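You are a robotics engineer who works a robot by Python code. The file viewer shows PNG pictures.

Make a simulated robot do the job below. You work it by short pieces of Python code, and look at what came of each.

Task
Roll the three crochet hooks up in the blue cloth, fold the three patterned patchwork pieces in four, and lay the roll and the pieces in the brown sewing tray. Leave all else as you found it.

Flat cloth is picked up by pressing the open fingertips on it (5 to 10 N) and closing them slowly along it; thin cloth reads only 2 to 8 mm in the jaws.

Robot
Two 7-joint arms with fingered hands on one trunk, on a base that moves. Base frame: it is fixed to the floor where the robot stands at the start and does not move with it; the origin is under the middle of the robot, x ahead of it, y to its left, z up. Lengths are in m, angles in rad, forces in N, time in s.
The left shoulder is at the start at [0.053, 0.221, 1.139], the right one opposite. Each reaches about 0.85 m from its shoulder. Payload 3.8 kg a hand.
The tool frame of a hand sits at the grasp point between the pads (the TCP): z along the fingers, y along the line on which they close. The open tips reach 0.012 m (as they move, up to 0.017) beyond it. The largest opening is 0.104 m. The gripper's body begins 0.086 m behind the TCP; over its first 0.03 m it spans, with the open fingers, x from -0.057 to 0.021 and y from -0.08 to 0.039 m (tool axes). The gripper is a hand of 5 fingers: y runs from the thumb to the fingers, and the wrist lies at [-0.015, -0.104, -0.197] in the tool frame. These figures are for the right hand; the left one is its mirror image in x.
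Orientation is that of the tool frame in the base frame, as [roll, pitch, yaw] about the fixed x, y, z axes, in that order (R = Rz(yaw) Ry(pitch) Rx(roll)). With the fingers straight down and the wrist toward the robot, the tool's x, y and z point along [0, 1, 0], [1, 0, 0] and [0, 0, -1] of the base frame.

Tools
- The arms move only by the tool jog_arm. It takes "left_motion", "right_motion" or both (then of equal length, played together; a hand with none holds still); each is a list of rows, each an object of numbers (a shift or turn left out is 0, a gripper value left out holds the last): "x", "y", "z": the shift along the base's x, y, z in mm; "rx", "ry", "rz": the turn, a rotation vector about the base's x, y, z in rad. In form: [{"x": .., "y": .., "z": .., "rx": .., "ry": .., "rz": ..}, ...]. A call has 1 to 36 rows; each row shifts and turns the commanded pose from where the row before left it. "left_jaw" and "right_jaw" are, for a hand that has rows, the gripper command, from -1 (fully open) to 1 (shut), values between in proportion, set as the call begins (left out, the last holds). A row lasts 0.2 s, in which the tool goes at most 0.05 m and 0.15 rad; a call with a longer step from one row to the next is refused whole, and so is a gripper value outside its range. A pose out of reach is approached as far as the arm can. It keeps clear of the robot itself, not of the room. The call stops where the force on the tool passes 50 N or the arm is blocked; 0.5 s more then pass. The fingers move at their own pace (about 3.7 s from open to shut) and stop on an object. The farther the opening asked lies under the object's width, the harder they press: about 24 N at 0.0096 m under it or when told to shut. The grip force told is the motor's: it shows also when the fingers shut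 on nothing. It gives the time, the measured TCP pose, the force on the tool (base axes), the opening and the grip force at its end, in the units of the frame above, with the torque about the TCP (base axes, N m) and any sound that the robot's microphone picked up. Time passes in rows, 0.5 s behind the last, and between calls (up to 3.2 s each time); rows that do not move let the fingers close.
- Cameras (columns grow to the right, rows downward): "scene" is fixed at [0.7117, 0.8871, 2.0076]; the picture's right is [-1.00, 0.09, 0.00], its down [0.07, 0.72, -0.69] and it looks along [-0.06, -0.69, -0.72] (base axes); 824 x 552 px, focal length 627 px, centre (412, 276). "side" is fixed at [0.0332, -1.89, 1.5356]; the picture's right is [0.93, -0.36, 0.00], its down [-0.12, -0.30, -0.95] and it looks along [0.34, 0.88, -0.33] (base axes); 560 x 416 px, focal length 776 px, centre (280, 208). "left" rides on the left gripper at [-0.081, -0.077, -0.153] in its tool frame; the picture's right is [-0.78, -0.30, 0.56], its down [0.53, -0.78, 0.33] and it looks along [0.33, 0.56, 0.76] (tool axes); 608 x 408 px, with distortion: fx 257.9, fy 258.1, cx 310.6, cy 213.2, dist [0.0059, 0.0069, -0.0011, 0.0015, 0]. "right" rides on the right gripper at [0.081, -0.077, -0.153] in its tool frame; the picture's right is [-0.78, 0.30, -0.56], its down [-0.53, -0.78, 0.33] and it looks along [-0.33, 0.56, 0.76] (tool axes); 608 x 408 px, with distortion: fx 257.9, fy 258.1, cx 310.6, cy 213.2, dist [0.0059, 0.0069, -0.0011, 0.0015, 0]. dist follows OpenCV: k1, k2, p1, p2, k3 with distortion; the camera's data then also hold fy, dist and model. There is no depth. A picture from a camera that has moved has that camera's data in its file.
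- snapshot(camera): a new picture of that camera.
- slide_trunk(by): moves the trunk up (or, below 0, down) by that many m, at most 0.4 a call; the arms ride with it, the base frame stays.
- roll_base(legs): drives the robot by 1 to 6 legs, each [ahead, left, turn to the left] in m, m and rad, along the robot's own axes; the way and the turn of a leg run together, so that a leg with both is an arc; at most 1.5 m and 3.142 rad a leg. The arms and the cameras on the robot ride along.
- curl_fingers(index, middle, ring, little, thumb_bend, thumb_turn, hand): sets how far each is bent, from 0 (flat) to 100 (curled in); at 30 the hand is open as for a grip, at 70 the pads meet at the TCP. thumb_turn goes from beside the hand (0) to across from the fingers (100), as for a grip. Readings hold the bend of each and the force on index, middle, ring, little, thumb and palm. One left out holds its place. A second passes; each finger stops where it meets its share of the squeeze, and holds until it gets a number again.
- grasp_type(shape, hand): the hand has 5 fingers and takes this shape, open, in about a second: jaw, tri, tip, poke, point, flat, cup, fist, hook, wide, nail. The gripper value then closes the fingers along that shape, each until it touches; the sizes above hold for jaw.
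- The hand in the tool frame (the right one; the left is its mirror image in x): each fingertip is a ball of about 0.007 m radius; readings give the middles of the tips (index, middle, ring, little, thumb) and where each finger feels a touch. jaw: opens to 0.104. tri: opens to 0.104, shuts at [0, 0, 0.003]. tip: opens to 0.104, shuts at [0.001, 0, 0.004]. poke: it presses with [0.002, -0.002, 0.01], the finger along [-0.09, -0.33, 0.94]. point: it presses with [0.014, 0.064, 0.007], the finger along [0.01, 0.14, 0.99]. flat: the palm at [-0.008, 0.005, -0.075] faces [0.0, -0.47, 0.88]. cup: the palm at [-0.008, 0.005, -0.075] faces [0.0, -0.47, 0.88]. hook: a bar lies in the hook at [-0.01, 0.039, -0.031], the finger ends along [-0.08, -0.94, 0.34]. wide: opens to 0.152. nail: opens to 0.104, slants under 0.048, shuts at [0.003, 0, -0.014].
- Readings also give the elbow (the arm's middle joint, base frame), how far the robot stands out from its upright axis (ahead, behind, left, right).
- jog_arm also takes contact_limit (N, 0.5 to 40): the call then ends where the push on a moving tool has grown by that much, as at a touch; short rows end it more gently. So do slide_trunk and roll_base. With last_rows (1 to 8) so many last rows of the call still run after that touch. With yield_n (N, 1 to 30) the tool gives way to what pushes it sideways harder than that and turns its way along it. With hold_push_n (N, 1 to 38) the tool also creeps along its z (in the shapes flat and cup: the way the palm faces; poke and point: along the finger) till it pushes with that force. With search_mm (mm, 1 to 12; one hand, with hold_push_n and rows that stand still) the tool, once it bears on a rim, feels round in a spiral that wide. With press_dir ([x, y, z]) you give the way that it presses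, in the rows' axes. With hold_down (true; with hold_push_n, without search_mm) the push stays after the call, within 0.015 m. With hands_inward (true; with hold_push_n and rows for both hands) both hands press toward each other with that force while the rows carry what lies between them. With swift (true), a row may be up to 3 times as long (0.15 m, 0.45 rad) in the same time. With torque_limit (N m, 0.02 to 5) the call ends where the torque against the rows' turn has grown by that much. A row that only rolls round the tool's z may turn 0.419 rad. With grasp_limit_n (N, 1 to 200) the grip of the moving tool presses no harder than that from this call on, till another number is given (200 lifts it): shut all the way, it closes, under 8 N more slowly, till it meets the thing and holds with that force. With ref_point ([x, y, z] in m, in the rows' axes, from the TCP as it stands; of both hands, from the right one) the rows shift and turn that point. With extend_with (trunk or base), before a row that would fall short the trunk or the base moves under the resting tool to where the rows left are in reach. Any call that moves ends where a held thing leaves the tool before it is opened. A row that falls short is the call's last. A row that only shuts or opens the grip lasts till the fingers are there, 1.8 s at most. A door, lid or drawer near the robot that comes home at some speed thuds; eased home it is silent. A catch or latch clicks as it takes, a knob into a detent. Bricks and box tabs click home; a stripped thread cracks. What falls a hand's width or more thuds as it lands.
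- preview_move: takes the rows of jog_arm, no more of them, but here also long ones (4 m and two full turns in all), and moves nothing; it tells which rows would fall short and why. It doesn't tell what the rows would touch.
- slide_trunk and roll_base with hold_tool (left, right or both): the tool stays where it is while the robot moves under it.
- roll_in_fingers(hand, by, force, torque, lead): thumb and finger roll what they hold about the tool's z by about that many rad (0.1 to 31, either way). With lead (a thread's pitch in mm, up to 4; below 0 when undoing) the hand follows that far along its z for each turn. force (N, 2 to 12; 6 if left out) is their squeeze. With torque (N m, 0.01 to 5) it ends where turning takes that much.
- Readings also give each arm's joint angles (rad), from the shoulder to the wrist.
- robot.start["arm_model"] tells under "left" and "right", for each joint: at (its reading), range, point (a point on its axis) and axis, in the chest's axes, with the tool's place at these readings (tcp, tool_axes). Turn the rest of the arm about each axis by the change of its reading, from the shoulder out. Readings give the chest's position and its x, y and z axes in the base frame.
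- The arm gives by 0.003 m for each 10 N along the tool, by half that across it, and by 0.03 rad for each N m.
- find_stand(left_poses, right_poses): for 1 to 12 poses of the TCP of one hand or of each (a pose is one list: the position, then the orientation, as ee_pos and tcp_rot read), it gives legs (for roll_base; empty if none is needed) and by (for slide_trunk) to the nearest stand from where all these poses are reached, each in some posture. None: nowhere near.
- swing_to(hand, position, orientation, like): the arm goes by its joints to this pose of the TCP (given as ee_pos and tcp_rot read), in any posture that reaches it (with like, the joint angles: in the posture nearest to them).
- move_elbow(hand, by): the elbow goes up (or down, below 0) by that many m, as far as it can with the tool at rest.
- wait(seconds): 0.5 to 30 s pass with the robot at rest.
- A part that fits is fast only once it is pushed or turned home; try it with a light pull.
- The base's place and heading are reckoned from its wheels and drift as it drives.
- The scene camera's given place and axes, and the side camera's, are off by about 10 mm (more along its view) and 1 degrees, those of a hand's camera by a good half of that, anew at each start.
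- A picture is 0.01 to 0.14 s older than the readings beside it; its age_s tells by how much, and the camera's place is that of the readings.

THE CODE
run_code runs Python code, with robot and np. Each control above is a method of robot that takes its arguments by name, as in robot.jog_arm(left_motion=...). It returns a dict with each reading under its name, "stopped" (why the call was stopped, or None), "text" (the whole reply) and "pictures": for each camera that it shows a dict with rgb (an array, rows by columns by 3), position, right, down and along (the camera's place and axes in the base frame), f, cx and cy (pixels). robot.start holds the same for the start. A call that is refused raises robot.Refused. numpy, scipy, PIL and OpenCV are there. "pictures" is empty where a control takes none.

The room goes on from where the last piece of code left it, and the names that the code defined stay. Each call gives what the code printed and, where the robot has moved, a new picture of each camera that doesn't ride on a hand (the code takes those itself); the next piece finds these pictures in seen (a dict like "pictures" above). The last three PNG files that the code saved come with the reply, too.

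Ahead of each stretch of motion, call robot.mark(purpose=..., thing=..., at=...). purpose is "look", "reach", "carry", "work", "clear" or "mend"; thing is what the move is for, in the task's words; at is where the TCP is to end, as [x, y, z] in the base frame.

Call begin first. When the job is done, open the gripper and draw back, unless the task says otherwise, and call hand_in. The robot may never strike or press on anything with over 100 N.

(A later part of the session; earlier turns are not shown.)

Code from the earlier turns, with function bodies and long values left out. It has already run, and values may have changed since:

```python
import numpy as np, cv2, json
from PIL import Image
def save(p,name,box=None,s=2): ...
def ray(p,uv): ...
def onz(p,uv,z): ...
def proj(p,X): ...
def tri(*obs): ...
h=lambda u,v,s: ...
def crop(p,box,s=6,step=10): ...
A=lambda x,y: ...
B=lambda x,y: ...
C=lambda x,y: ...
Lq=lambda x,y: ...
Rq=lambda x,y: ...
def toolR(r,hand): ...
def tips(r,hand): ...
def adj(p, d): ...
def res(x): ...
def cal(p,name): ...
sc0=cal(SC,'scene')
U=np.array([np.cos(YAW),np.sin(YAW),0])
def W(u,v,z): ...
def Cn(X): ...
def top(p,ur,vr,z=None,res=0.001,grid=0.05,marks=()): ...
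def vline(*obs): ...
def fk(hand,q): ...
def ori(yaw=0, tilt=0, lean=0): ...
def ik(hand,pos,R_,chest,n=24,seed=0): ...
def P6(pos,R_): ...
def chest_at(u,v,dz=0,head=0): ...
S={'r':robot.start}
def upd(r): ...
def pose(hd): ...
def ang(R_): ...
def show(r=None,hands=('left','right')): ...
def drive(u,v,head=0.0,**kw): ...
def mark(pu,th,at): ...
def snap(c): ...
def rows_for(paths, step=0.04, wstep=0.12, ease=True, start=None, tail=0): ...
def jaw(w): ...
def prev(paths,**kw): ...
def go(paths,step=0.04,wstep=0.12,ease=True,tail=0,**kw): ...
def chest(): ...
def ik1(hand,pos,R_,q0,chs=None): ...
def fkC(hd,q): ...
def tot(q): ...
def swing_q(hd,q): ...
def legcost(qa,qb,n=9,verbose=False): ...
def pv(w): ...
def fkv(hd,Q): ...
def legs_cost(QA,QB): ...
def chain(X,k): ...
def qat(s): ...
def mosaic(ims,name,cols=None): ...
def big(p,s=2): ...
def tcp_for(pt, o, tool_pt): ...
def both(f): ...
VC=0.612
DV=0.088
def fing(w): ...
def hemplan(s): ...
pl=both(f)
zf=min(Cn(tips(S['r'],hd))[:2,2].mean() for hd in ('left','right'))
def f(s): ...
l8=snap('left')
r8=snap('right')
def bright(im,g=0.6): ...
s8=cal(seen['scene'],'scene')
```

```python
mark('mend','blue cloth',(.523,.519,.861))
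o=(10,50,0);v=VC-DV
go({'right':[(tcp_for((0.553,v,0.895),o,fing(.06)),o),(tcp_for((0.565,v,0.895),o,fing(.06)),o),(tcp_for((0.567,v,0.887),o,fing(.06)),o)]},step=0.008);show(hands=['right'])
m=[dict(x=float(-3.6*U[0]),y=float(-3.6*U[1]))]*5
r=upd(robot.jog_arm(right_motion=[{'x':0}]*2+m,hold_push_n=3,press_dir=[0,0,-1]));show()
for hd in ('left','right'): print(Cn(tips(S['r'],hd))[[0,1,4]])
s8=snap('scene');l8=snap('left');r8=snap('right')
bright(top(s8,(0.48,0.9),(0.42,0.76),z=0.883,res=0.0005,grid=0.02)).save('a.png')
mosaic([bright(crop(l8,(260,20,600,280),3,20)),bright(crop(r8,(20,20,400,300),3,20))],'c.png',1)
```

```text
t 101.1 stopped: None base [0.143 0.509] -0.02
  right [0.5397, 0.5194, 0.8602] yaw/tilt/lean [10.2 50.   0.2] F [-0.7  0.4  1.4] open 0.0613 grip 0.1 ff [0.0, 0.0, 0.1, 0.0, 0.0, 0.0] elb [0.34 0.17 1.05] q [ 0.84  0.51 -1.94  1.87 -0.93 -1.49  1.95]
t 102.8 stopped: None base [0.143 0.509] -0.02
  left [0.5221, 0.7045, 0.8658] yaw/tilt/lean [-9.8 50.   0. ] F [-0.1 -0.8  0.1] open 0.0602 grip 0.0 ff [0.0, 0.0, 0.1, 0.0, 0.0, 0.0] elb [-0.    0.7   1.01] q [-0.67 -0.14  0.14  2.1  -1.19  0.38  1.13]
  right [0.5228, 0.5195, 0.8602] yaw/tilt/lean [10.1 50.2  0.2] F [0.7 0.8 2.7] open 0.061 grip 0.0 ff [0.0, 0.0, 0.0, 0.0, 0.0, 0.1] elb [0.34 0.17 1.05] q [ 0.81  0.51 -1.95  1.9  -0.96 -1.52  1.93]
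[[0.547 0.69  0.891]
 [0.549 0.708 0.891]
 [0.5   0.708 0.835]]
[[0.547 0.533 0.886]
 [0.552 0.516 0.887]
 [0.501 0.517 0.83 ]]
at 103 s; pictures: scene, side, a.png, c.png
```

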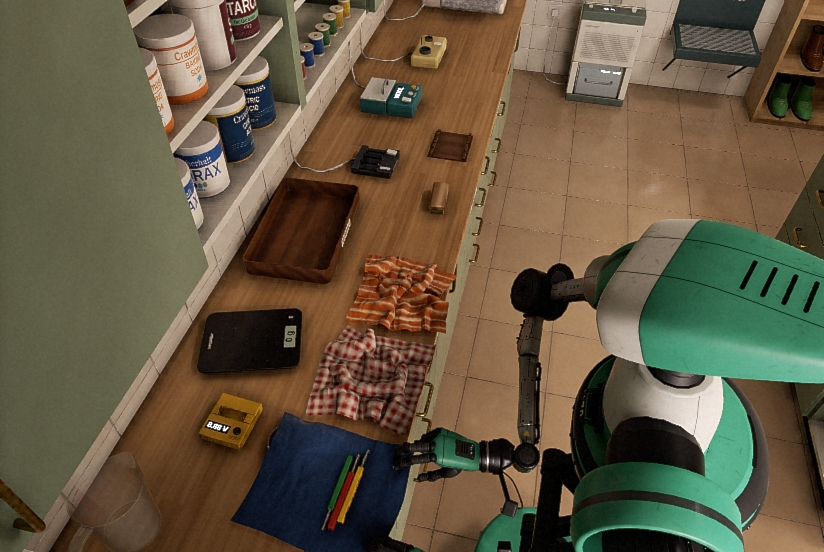

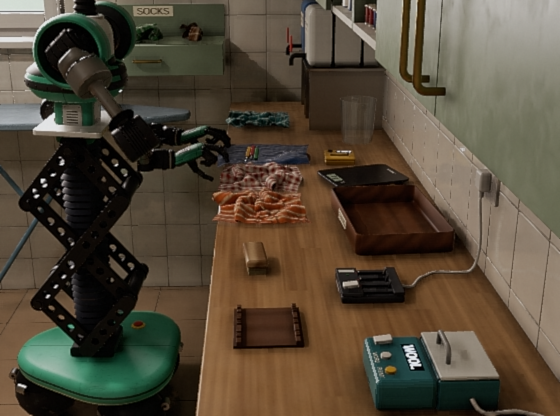

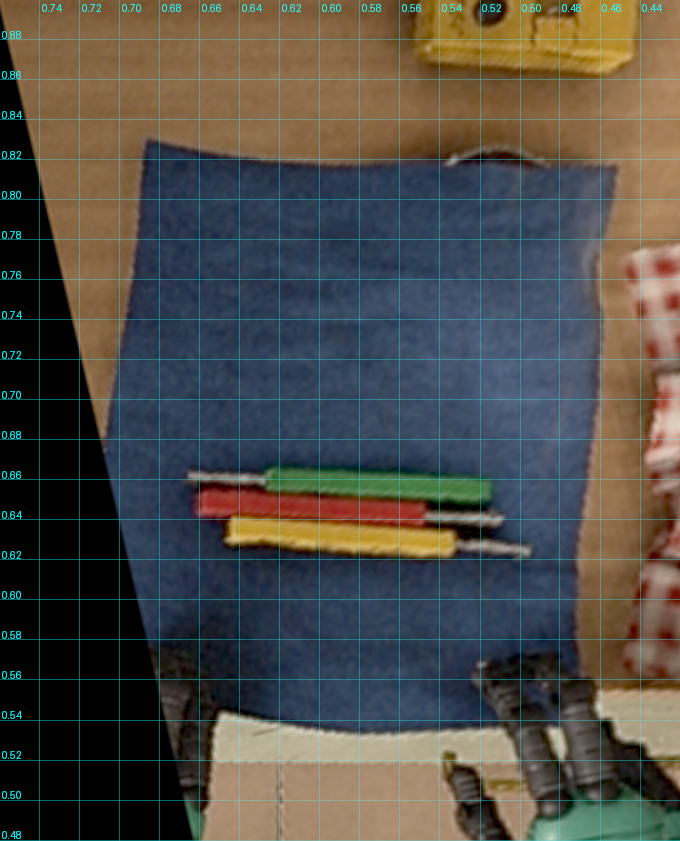

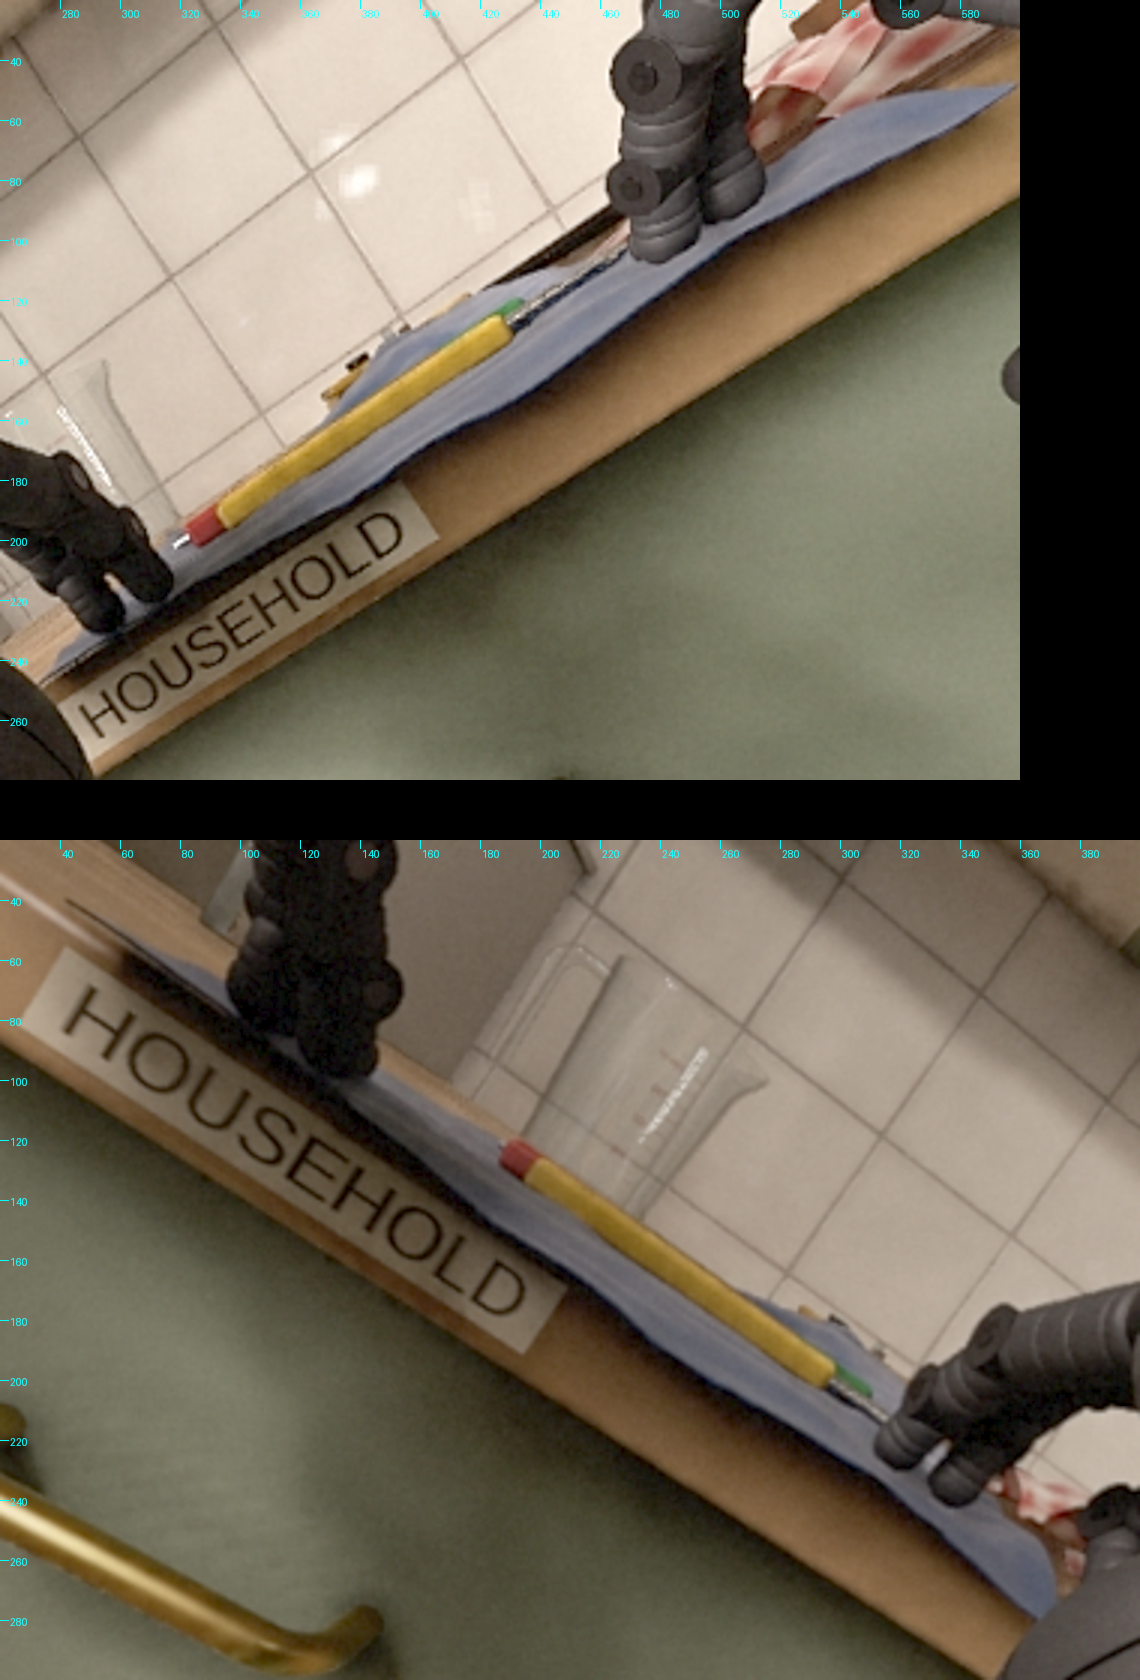

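```python
mark('reach','blue cloth',(.536,.52,.889))
def ftip(hd): return Cn(tips(S['r'],hd))[:2].mean(0)
def rowsC(*d): return [dict(zip('xyz',map(float,W(*a)))) for a in d]   # mm in counter axes
upd(robot.jog_arm(left_motion=rowsC((-1,0,-1.2),(-2.5,0,-0.3),(-2,0,0)),right_motion=rowsC((-1,0,0),(-2.5,0,0),(-2.5,0,0))))
print(ftip('left'),ftip('right'),Cn(S['r']['left_force']),Cn(S['r']['right_force']))
mm={}
for hd in ('left','right'):
    y=Cn(pose(hd)[1][:,1]);d=[y*30/11 for i in range(11)];d[0]=d[0]+[0,0,3];d[1]=d[1]+[0,0,2];d[2]=d[2]+[0,0,1.5]
    mm[hd+'_motion']=rowsC(*d,(0,0,0),(0,0,0))
r=upd(robot.jog_arm(**mm,left_jaw=1,right_jaw=1,grasp_limit_n=15));show()
for hd in ('left','right'): print(Cn(tips(S['r'],hd))[[0,1,4]])
l8=snap('left');r8=snap('right')
mosaic([bright(crop(l8,(200,0,600,340),3,20)),bright(crop(r8,(0,0,400,340),3,20))],'c.png',1)
```

```text
[0.542 0.7   0.892] [0.543 0.524 0.886] [ 0.603 -0.852  2.2  ] [-0.191  0.569  5.2  ]
t 107.8 stopped: None base [0.143 0.509] -0.02
  left [0.5347, 0.7011, 0.8938] yaw/tilt/lean [-9.8 50.  -0.1] F [-0.2 -0.8  1.3] open 0.0 grip 12.8 ff [0.1, 0.1, 0.0, 0.0, 0.3, 0.0] elb [-0.    0.76  1.01] q [-0.67  0.08  0.04  2.17 -1.04  0.16  1.12]
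  right [0.5347, 0.5219, 0.8878] yaw/tilt/lean [10.1 49.7  0.2] F [-0.8  1.  -0.8] open 0.0089 grip 10.0 ff [0.1, 0.1, 0.1, 0.0, 0.0, 0.0] elb [0.34 0.16 1.06] q [ 0.86  0.54 -1.91  1.97 -0.9  -1.51  1.87]
[[0.537 0.691 0.891]
 [0.542 0.707 0.89 ]
 [0.532 0.701 0.884]]
[[0.537 0.531 0.886]
 [0.564 0.517 0.913]
 [0.532 0.52  0.879]]
at 108 s; pictures: scene, side
```

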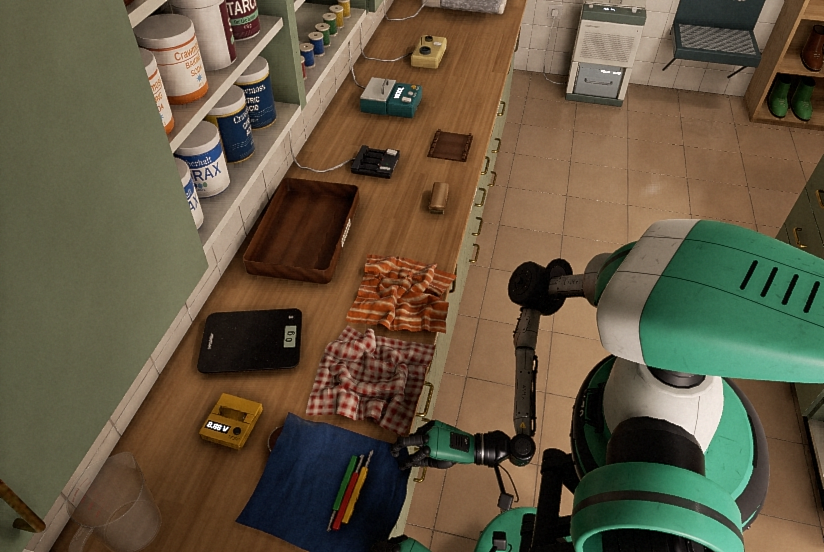

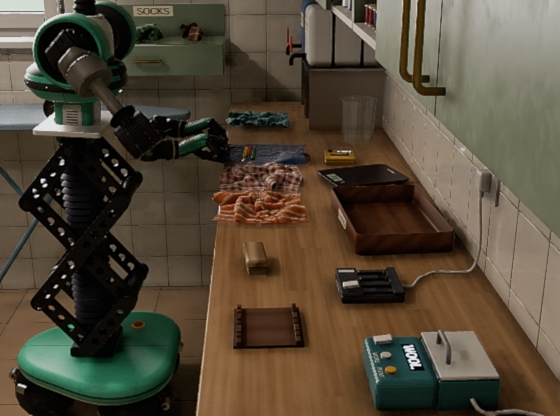

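View /workdir/runs/start0/c.png

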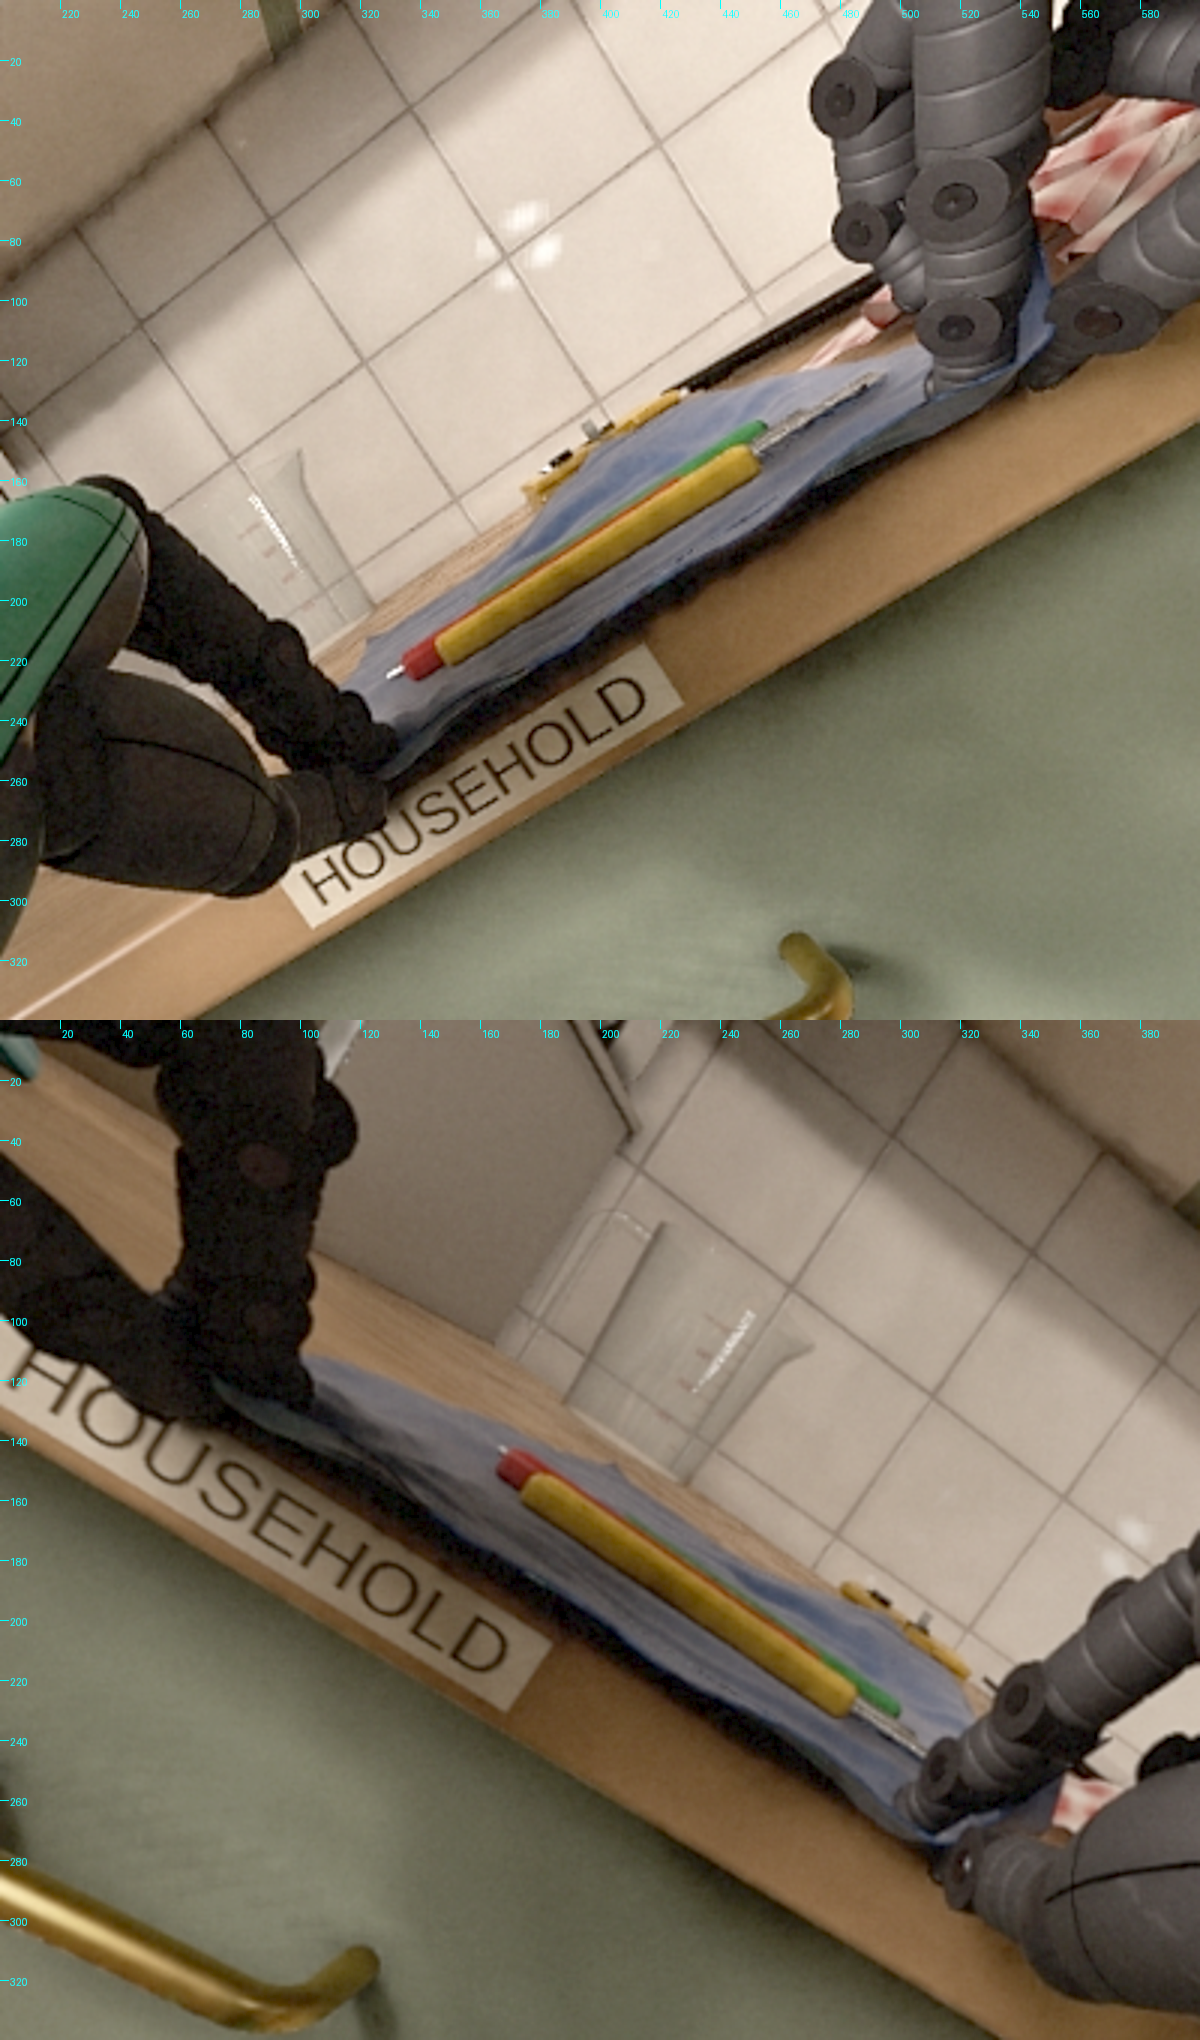

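```python
mark('work','blue cloth',(.648,.522,.912))
def f(s):
    v=VC+s*0.0895;dz=0.002*s;du=0.003*s
    return [((0.545+du,v,0.912+dz),(-10*s,42,0)),((0.568+du,v,0.935+dz),(-10*s,26,-3*s)),((0.60+du,v,0.944+dz),(-10*s,8,-7*s)),((0.63+du,v,0.934+dz),(-10*s,-6,-9*s)),((0.646+du,v,0.917+dz),(-10*s,-15,-11*s))]
pl=both(f);pr=prev(pl,step=0.02,wstep=0.1)
if 'every row' in pr['text']:
    go(pl,step=0.02,wstep=0.1,left_jaw=1,right_jaw=1);show()
    for hd in ('left','right'): print(Cn(tips(S['r'],hd))[[0,1,4]])
    l9=snap('left');r9=snap('right')
    mosaic([bright(big(l9,1.5)),bright(big(r9,1.5))],'a.png',1)
    mosaic([bright(crop(seen_,b,s_,20)) for seen_,b,s_ in ((snap('scene'),(230,400,430,552),4),(snap('side'),(200,110,340,190),6))],'b.png')
```

```text
14 rows: every row is in reach
left fingertips at the last pose, as now bent (base frame): [[0.832, 0.45, 0.917], [0.842, 0.464, 0.912], [0.864, 0.486, 0.974], [0.87, 0.496, 0.977], [0.829, 0.462, 0.917]]
right fingertips at the last pose, as now bent (base frame): [[0.778, 0.299, 0.913], [0.798, 0.28, 0.905], [0.779, 0.254, 0.968], [0.778, 0.242, 0.973], [0.774, 0.287, 0.913]]
t 111.6 stopped: None base [0.143 0.509] -0.02
  left [0.6489, 0.7017, 0.919] yaw/tilt/lean [-10.1 -15.  -11. ] F [-0.  -3.1 -0.1] open 0.0 grip 10.1 ff [0.0, 0.0, 0.0, 0.1, 0.0, 0.0] elb [0.32 0.92 1.08] q [ 0.67  0.76 -0.63  1.7   0.97 -1.35  0.43]
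  right [0.6432, 0.5235, 0.9163] yaw/tilt/lean [  9.9 -15.2  11.2] F [ 0.3  1.9 -0.3] open 0.0019 grip 14.5 ff [0.0, 0.1, 0.1, 0.0, 0.0, 0.0] elb [0.42 0.19 1.14] q [ 1.21  0.44 -1.38  1.53  1.01 -1.18  0.95]
[[0.648 0.691 0.917]
 [0.649 0.709 0.914]
 [0.641 0.701 0.919]]
[[0.638 0.534 0.917]
 [0.667 0.52  0.907]
 [0.654 0.521 0.915]]
at 112 s; pictures: scene, side, a.png, b.png
```

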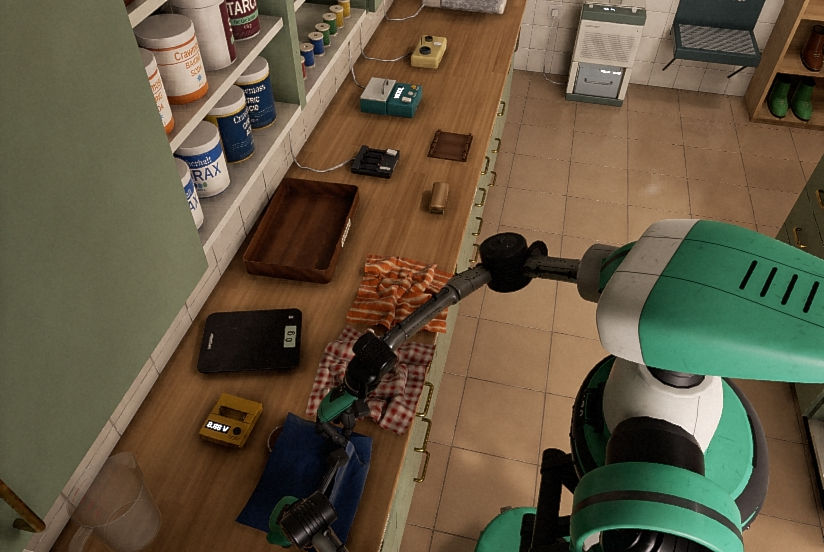

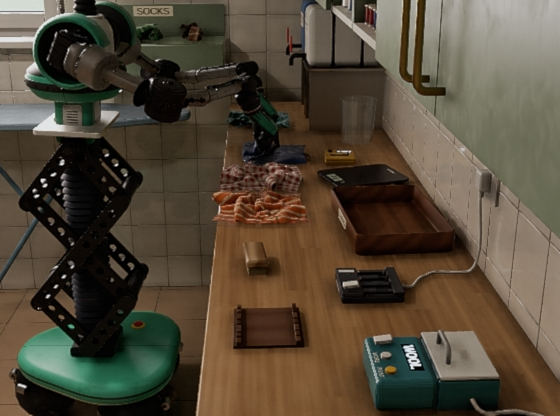

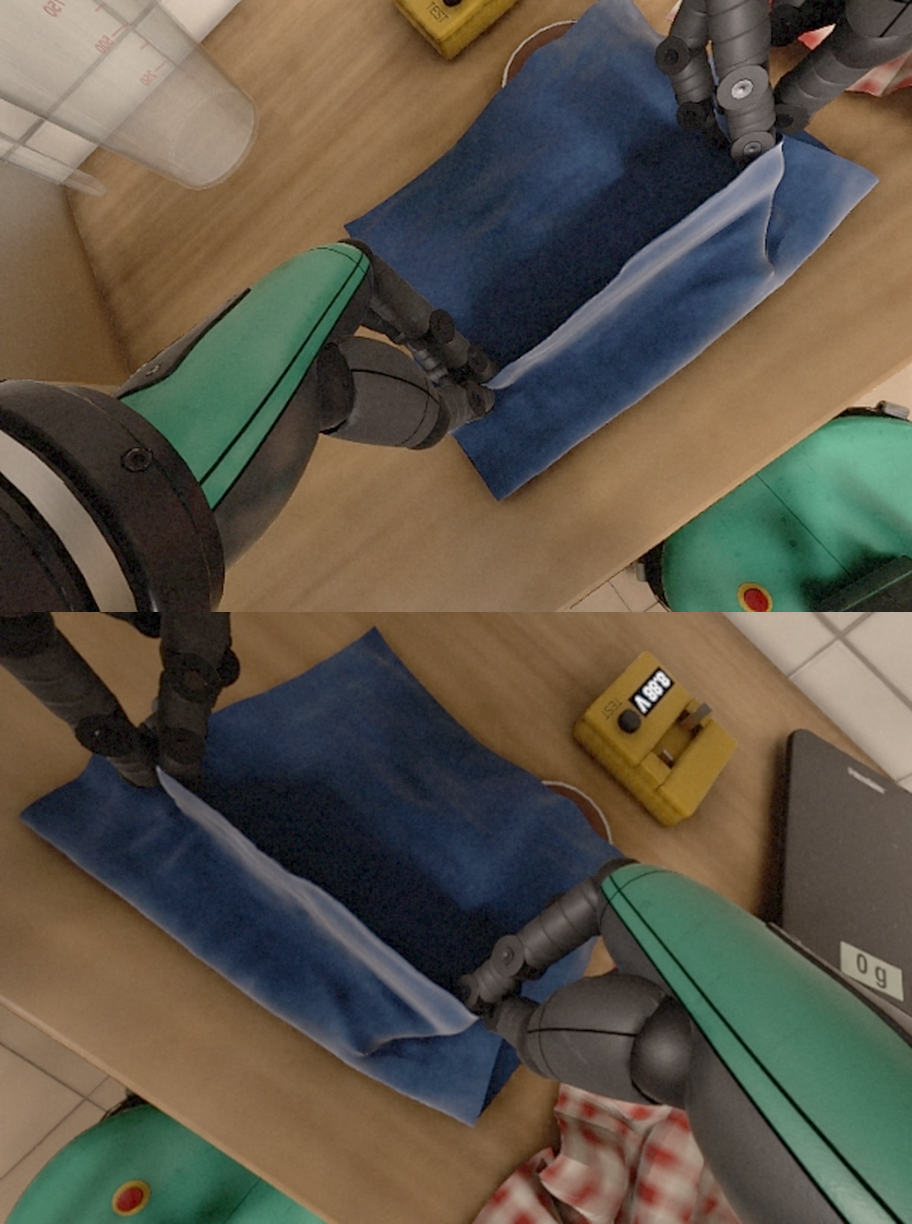

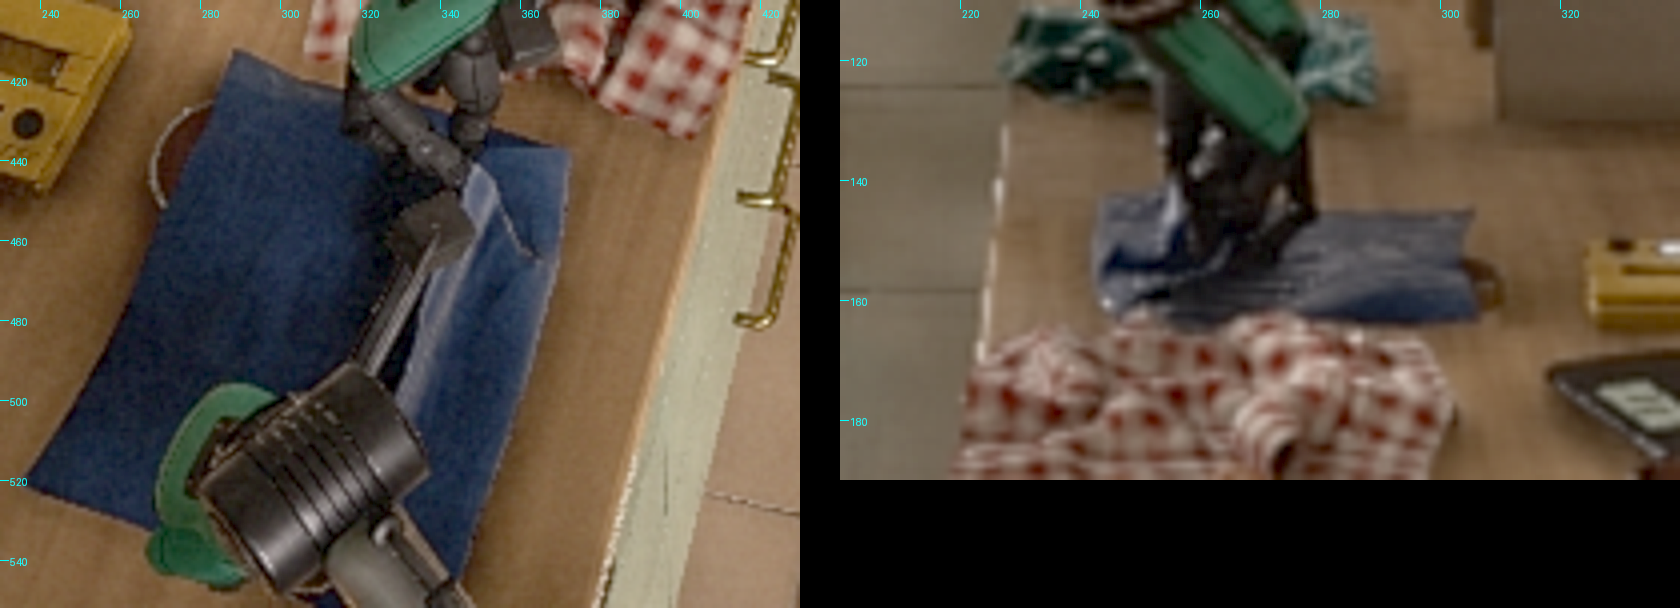

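```python
s9=cal(seen['scene'],'scene')
mosaic([bright(top(p,(0.54,0.84),(0.45,0.76),z=0.892,res=0.0006,grid=0.02)) for p in (l9,r9,s9)],'a.png')
print(S['r']['right_bend'],S['r']['left_bend'],S['r']['right_fingertips'])
```

```text
[71.0, 58.0, 100.0, 100.0, 70.0, 100.0] [70.0, 71.0, 100.0, 100.0, 70.0, 100.0] [[0.0109, -0.0026, 0.0023], [-0.0089, 0.0239, 0.0013], [-0.0246, -0.0043, -0.0659], [-0.0372, -0.0059, -0.0703], [-0.0049, 0.0098, -0.0021]]
at 112 s; pictures: a.png
```

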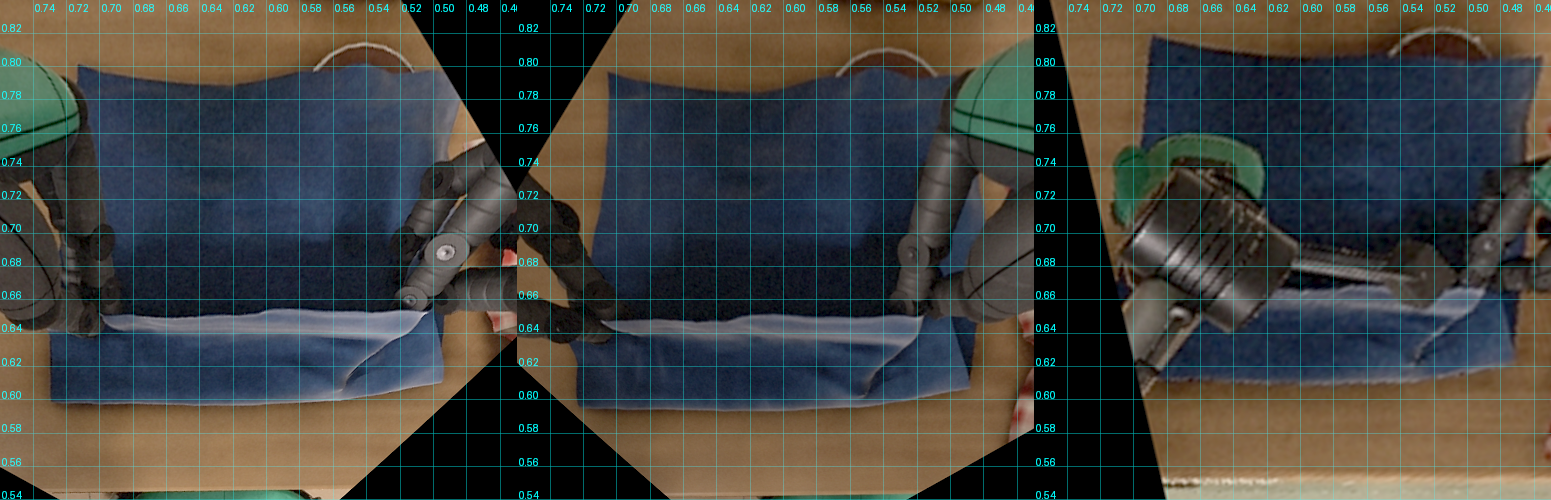

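```python
mark('work','blue cloth',(.68,.526,.90))
go({'left':[((0.660,0.698,0.905),(-12,-8,-6))],'right':[((0.652,0.525,0.905),(12,-8,6))]},step=0.008,wstep=0.05);show()
go({'left':[((0.682,0.698,0.901),(-15,0,-2))],'right':[((0.682,0.526,0.899),(15,0,2))]},step=0.005,wstep=0.04,ease=False,left_jaw=jaw(.032),right_jaw=jaw(.032));show()
for hd in ('left','right'): print(Cn(tips(S['r'],hd))[[0,1,4]])
l9=snap('left');r9=snap('right')
mosaic([bright(big(l9,1.5)),bright(big(r9,1.5))],'a.png',1)
mosaic([bright(crop(seen_,b,s_,20)) for seen_,b,s_ in ((snap('scene'),(230,400,430,552),4),(snap('side'),(200,110,340,190),6))],'b.png')
```

```text
t 113.8 stopped: None base [0.143 0.509] -0.02
  left [0.6597, 0.6974, 0.9043] yaw/tilt/lean [-12.1  -7.8  -6.2] F [ 0.  -0.9 -0.3] open 0.0 grip 6.9 ff [0.0, 0.0, 0.1, 0.1, 0.1, 0.0] elb [0.31 0.92 1.07] q [ 0.62  0.77 -0.66  1.75  0.83 -1.24  0.45]
  right [0.6525, 0.5243, 0.9032] yaw/tilt/lean [12.4 -7.8  5.7] F [-0.3  0.2  0. ] open 0.0035 grip 15.2 ff [0.0, 0.1, 0.0, 0.0, 0.1, 0.1] elb [0.42 0.19 1.14] q [ 1.22  0.43 -1.46  1.58  0.84 -1.14  1.02]
t 115.5 stopped: None base [0.143 0.509] -0.02
  left [0.6826, 0.6986, 0.9006] yaw/tilt/lean [-14.9  -0.2  -2.1] F [-0.  -0.5 -0.5] open 0.0321 grip 0.1 ff [0.0, 0.1, 0.0, 0.0, 0.1, 0.1] elb [0.31 0.92 1.07] q [ 0.6   0.77 -0.68  1.75  0.71 -1.11  0.42]
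  right [0.6812, 0.5254, 0.8994] yaw/tilt/lean [14.6  0.   2.1] F [ 0.   0.  -0.4] open 0.0324 grip 0.1 ff [0.0, 0.0, 0.0, 0.0, 0.1, 0.0] elb [0.42 0.2  1.14] q [ 1.22  0.41 -1.49  1.54  0.68 -1.06  1.03]
[[0.702 0.685 0.897]
 [0.707 0.702 0.896]
 [0.66  0.705 0.898]]
[[0.701 0.539 0.897]
 [0.706 0.522 0.895]
 [0.658 0.52  0.896]]
at 116 s; pictures: scene, side, a.png, b.png
```

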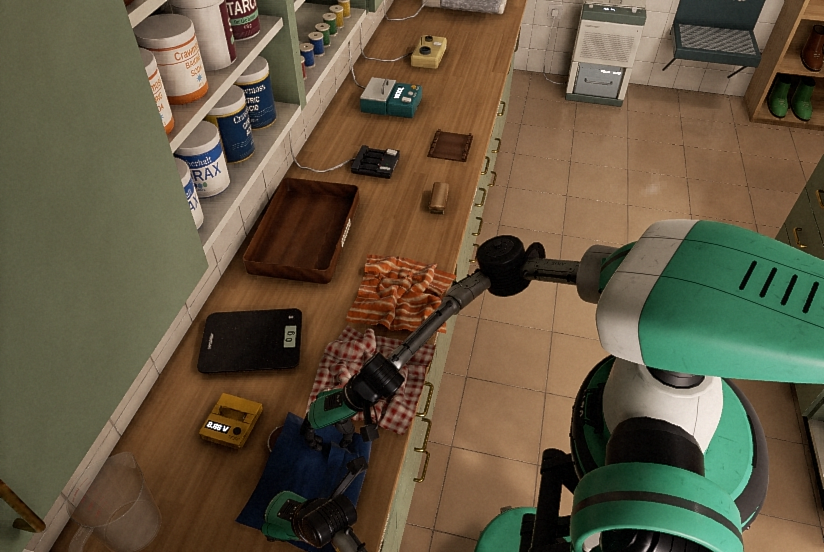

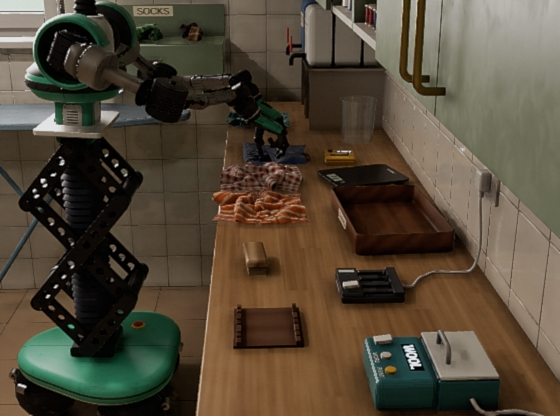

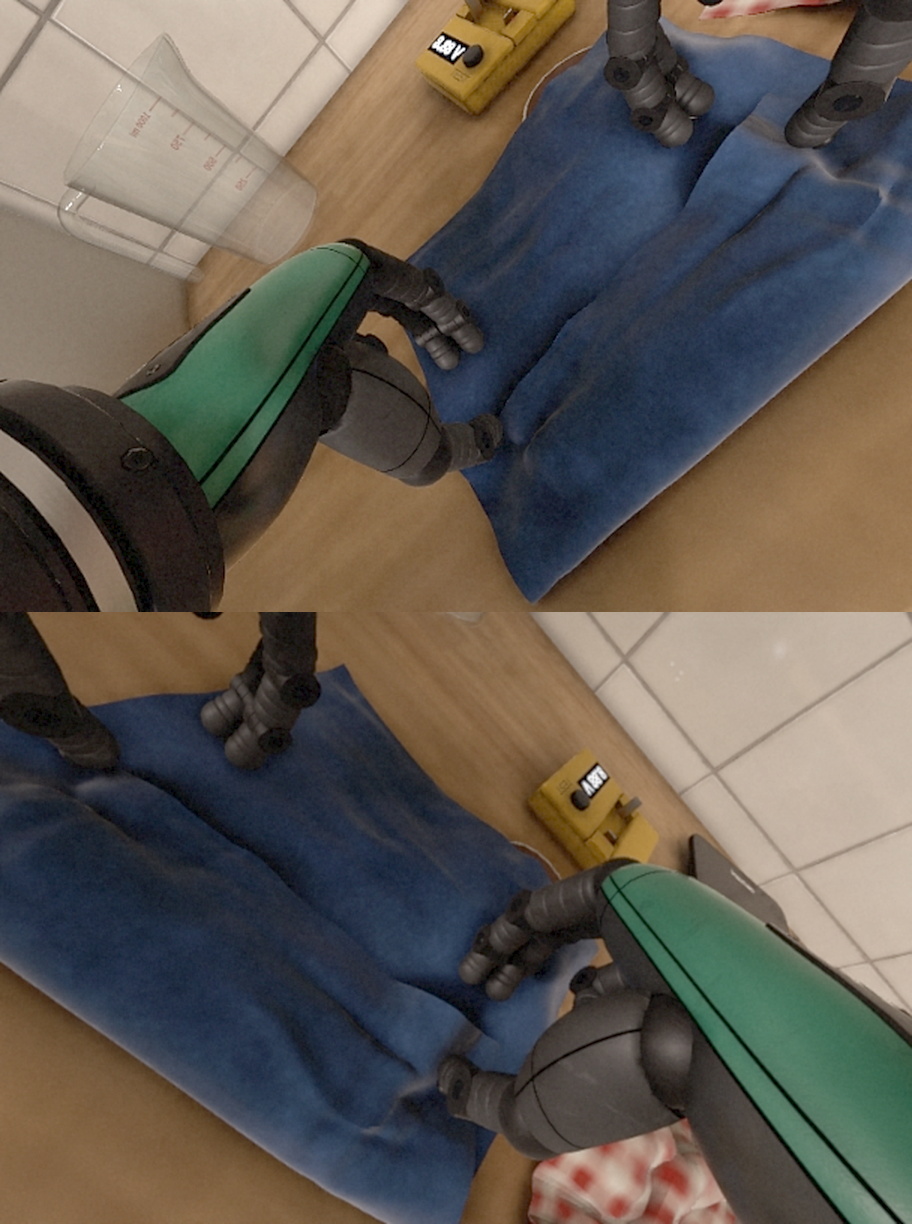

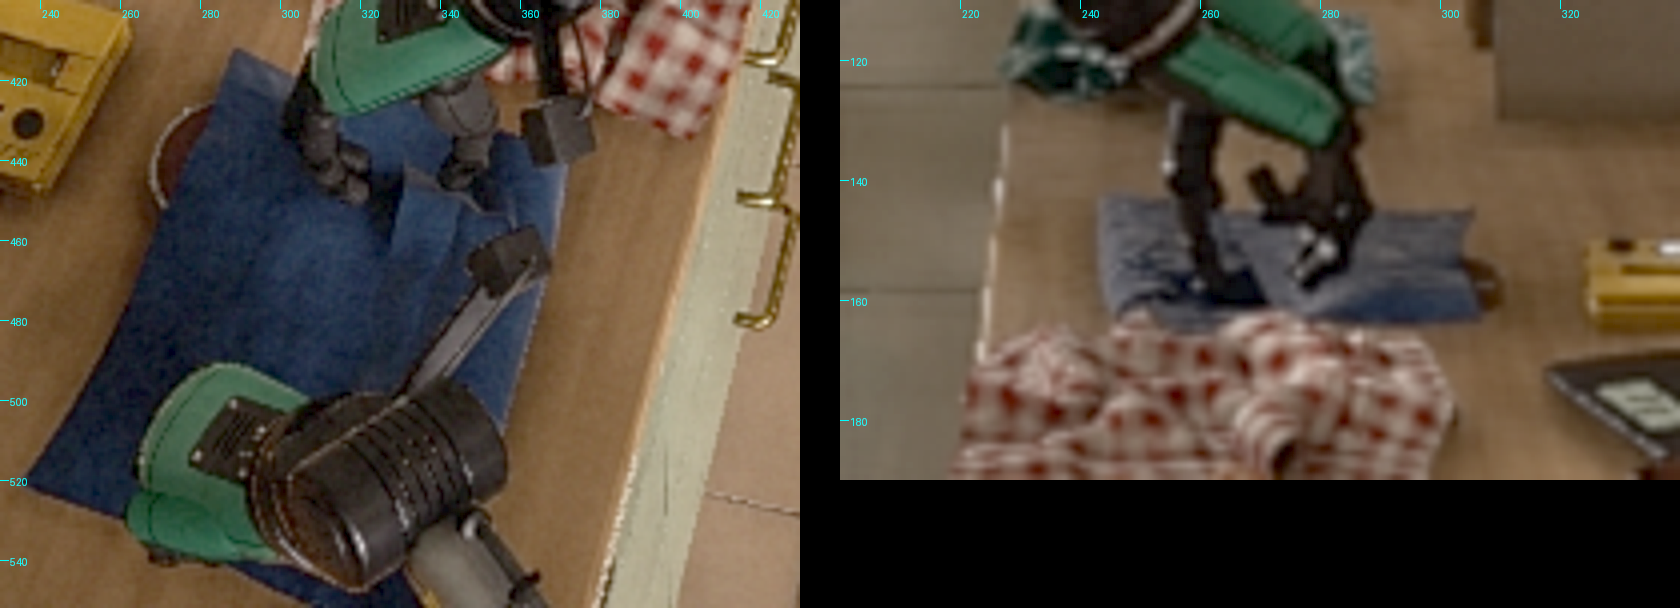

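```python
mark('work','blue cloth',(.681,.617,.891))
upd(robot.jog_arm(left_motion=rowsC((0,0,-3),(0,0,-2.5)),right_motion=rowsC((0,0,-4),(0,0,-4.5))));show()
m=rowsC((0,0,0),(0,0,0),(0,4,0),(0,8,0),*[(0,10,0)]*7,(0,7,0),(0,3,0))
r=upd(robot.jog_arm(left_motion=m,right_motion=m,hold_push_n=4));show()
l9=snap('left');r9=snap('right');s9=snap('scene')
mosaic([bright(big(l9,1.3)),bright(big(r9,1.3))],'a.png',1)
mosaic([bright(top(p,(0.54,0.86),(0.45,0.85),z=0.886,res=0.0007,grid=0.02)) for p in (l9,r9,s9)],'b.png')
```

```text
t 116.4 stopped: None base [0.143 0.509] -0.02
  left [0.6831, 0.6983, 0.8971] yaw/tilt/lean [-14.9   0.1  -2. ] F [ 0.7 -0.5  2.2] open 0.0324 grip 0.1 ff [0.0, 0.1, 0.0, 0.0, 0.1, 0.0] elb [0.31 0.92 1.07] q [ 0.6   0.77 -0.68  1.75  0.7  -1.09  0.42]
  right [0.6816, 0.5251, 0.8911] yaw/tilt/lean [14.6  0.   2.1] F [-0.2 -0.1  1.2] open 0.0324 grip 0.0 ff [0.0, 0.0, 0.1, 0.1, 0.1, 0.0] elb [0.42 0.2  1.13] q [ 1.2   0.4  -1.49  1.52  0.66 -1.05  1.04]
t 119.7 stopped: None base [0.143 0.509] -0.02
  left [0.6828, 0.7892, 0.8971] yaw/tilt/lean [-15.2   0.1  -2. ] F [-0.1 -1.8  3.6] open 0.0338 grip 0.0 ff [0.0, 0.1, 0.0, 0.0, 0.1, 0.1] elb [0.28 0.96 1.09] q [ 0.52  0.94 -0.58  1.69  0.92 -0.98  0.22]
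  right [0.6813, 0.6172, 0.8909] yaw/tilt/lean [14.6 -0.1  2.2] F [-0.2 -1.4  4.2] open 0.03 grip 0.1 ff [0.0, 0.0, 0.1, 0.0, 0.0, 0.0] elb [0.43 0.28 1.13] q [ 1.19  0.11 -1.48  1.28  0.62 -1.09  1.06]
at 120 s; pictures: scene, side, a.png, b.png
```

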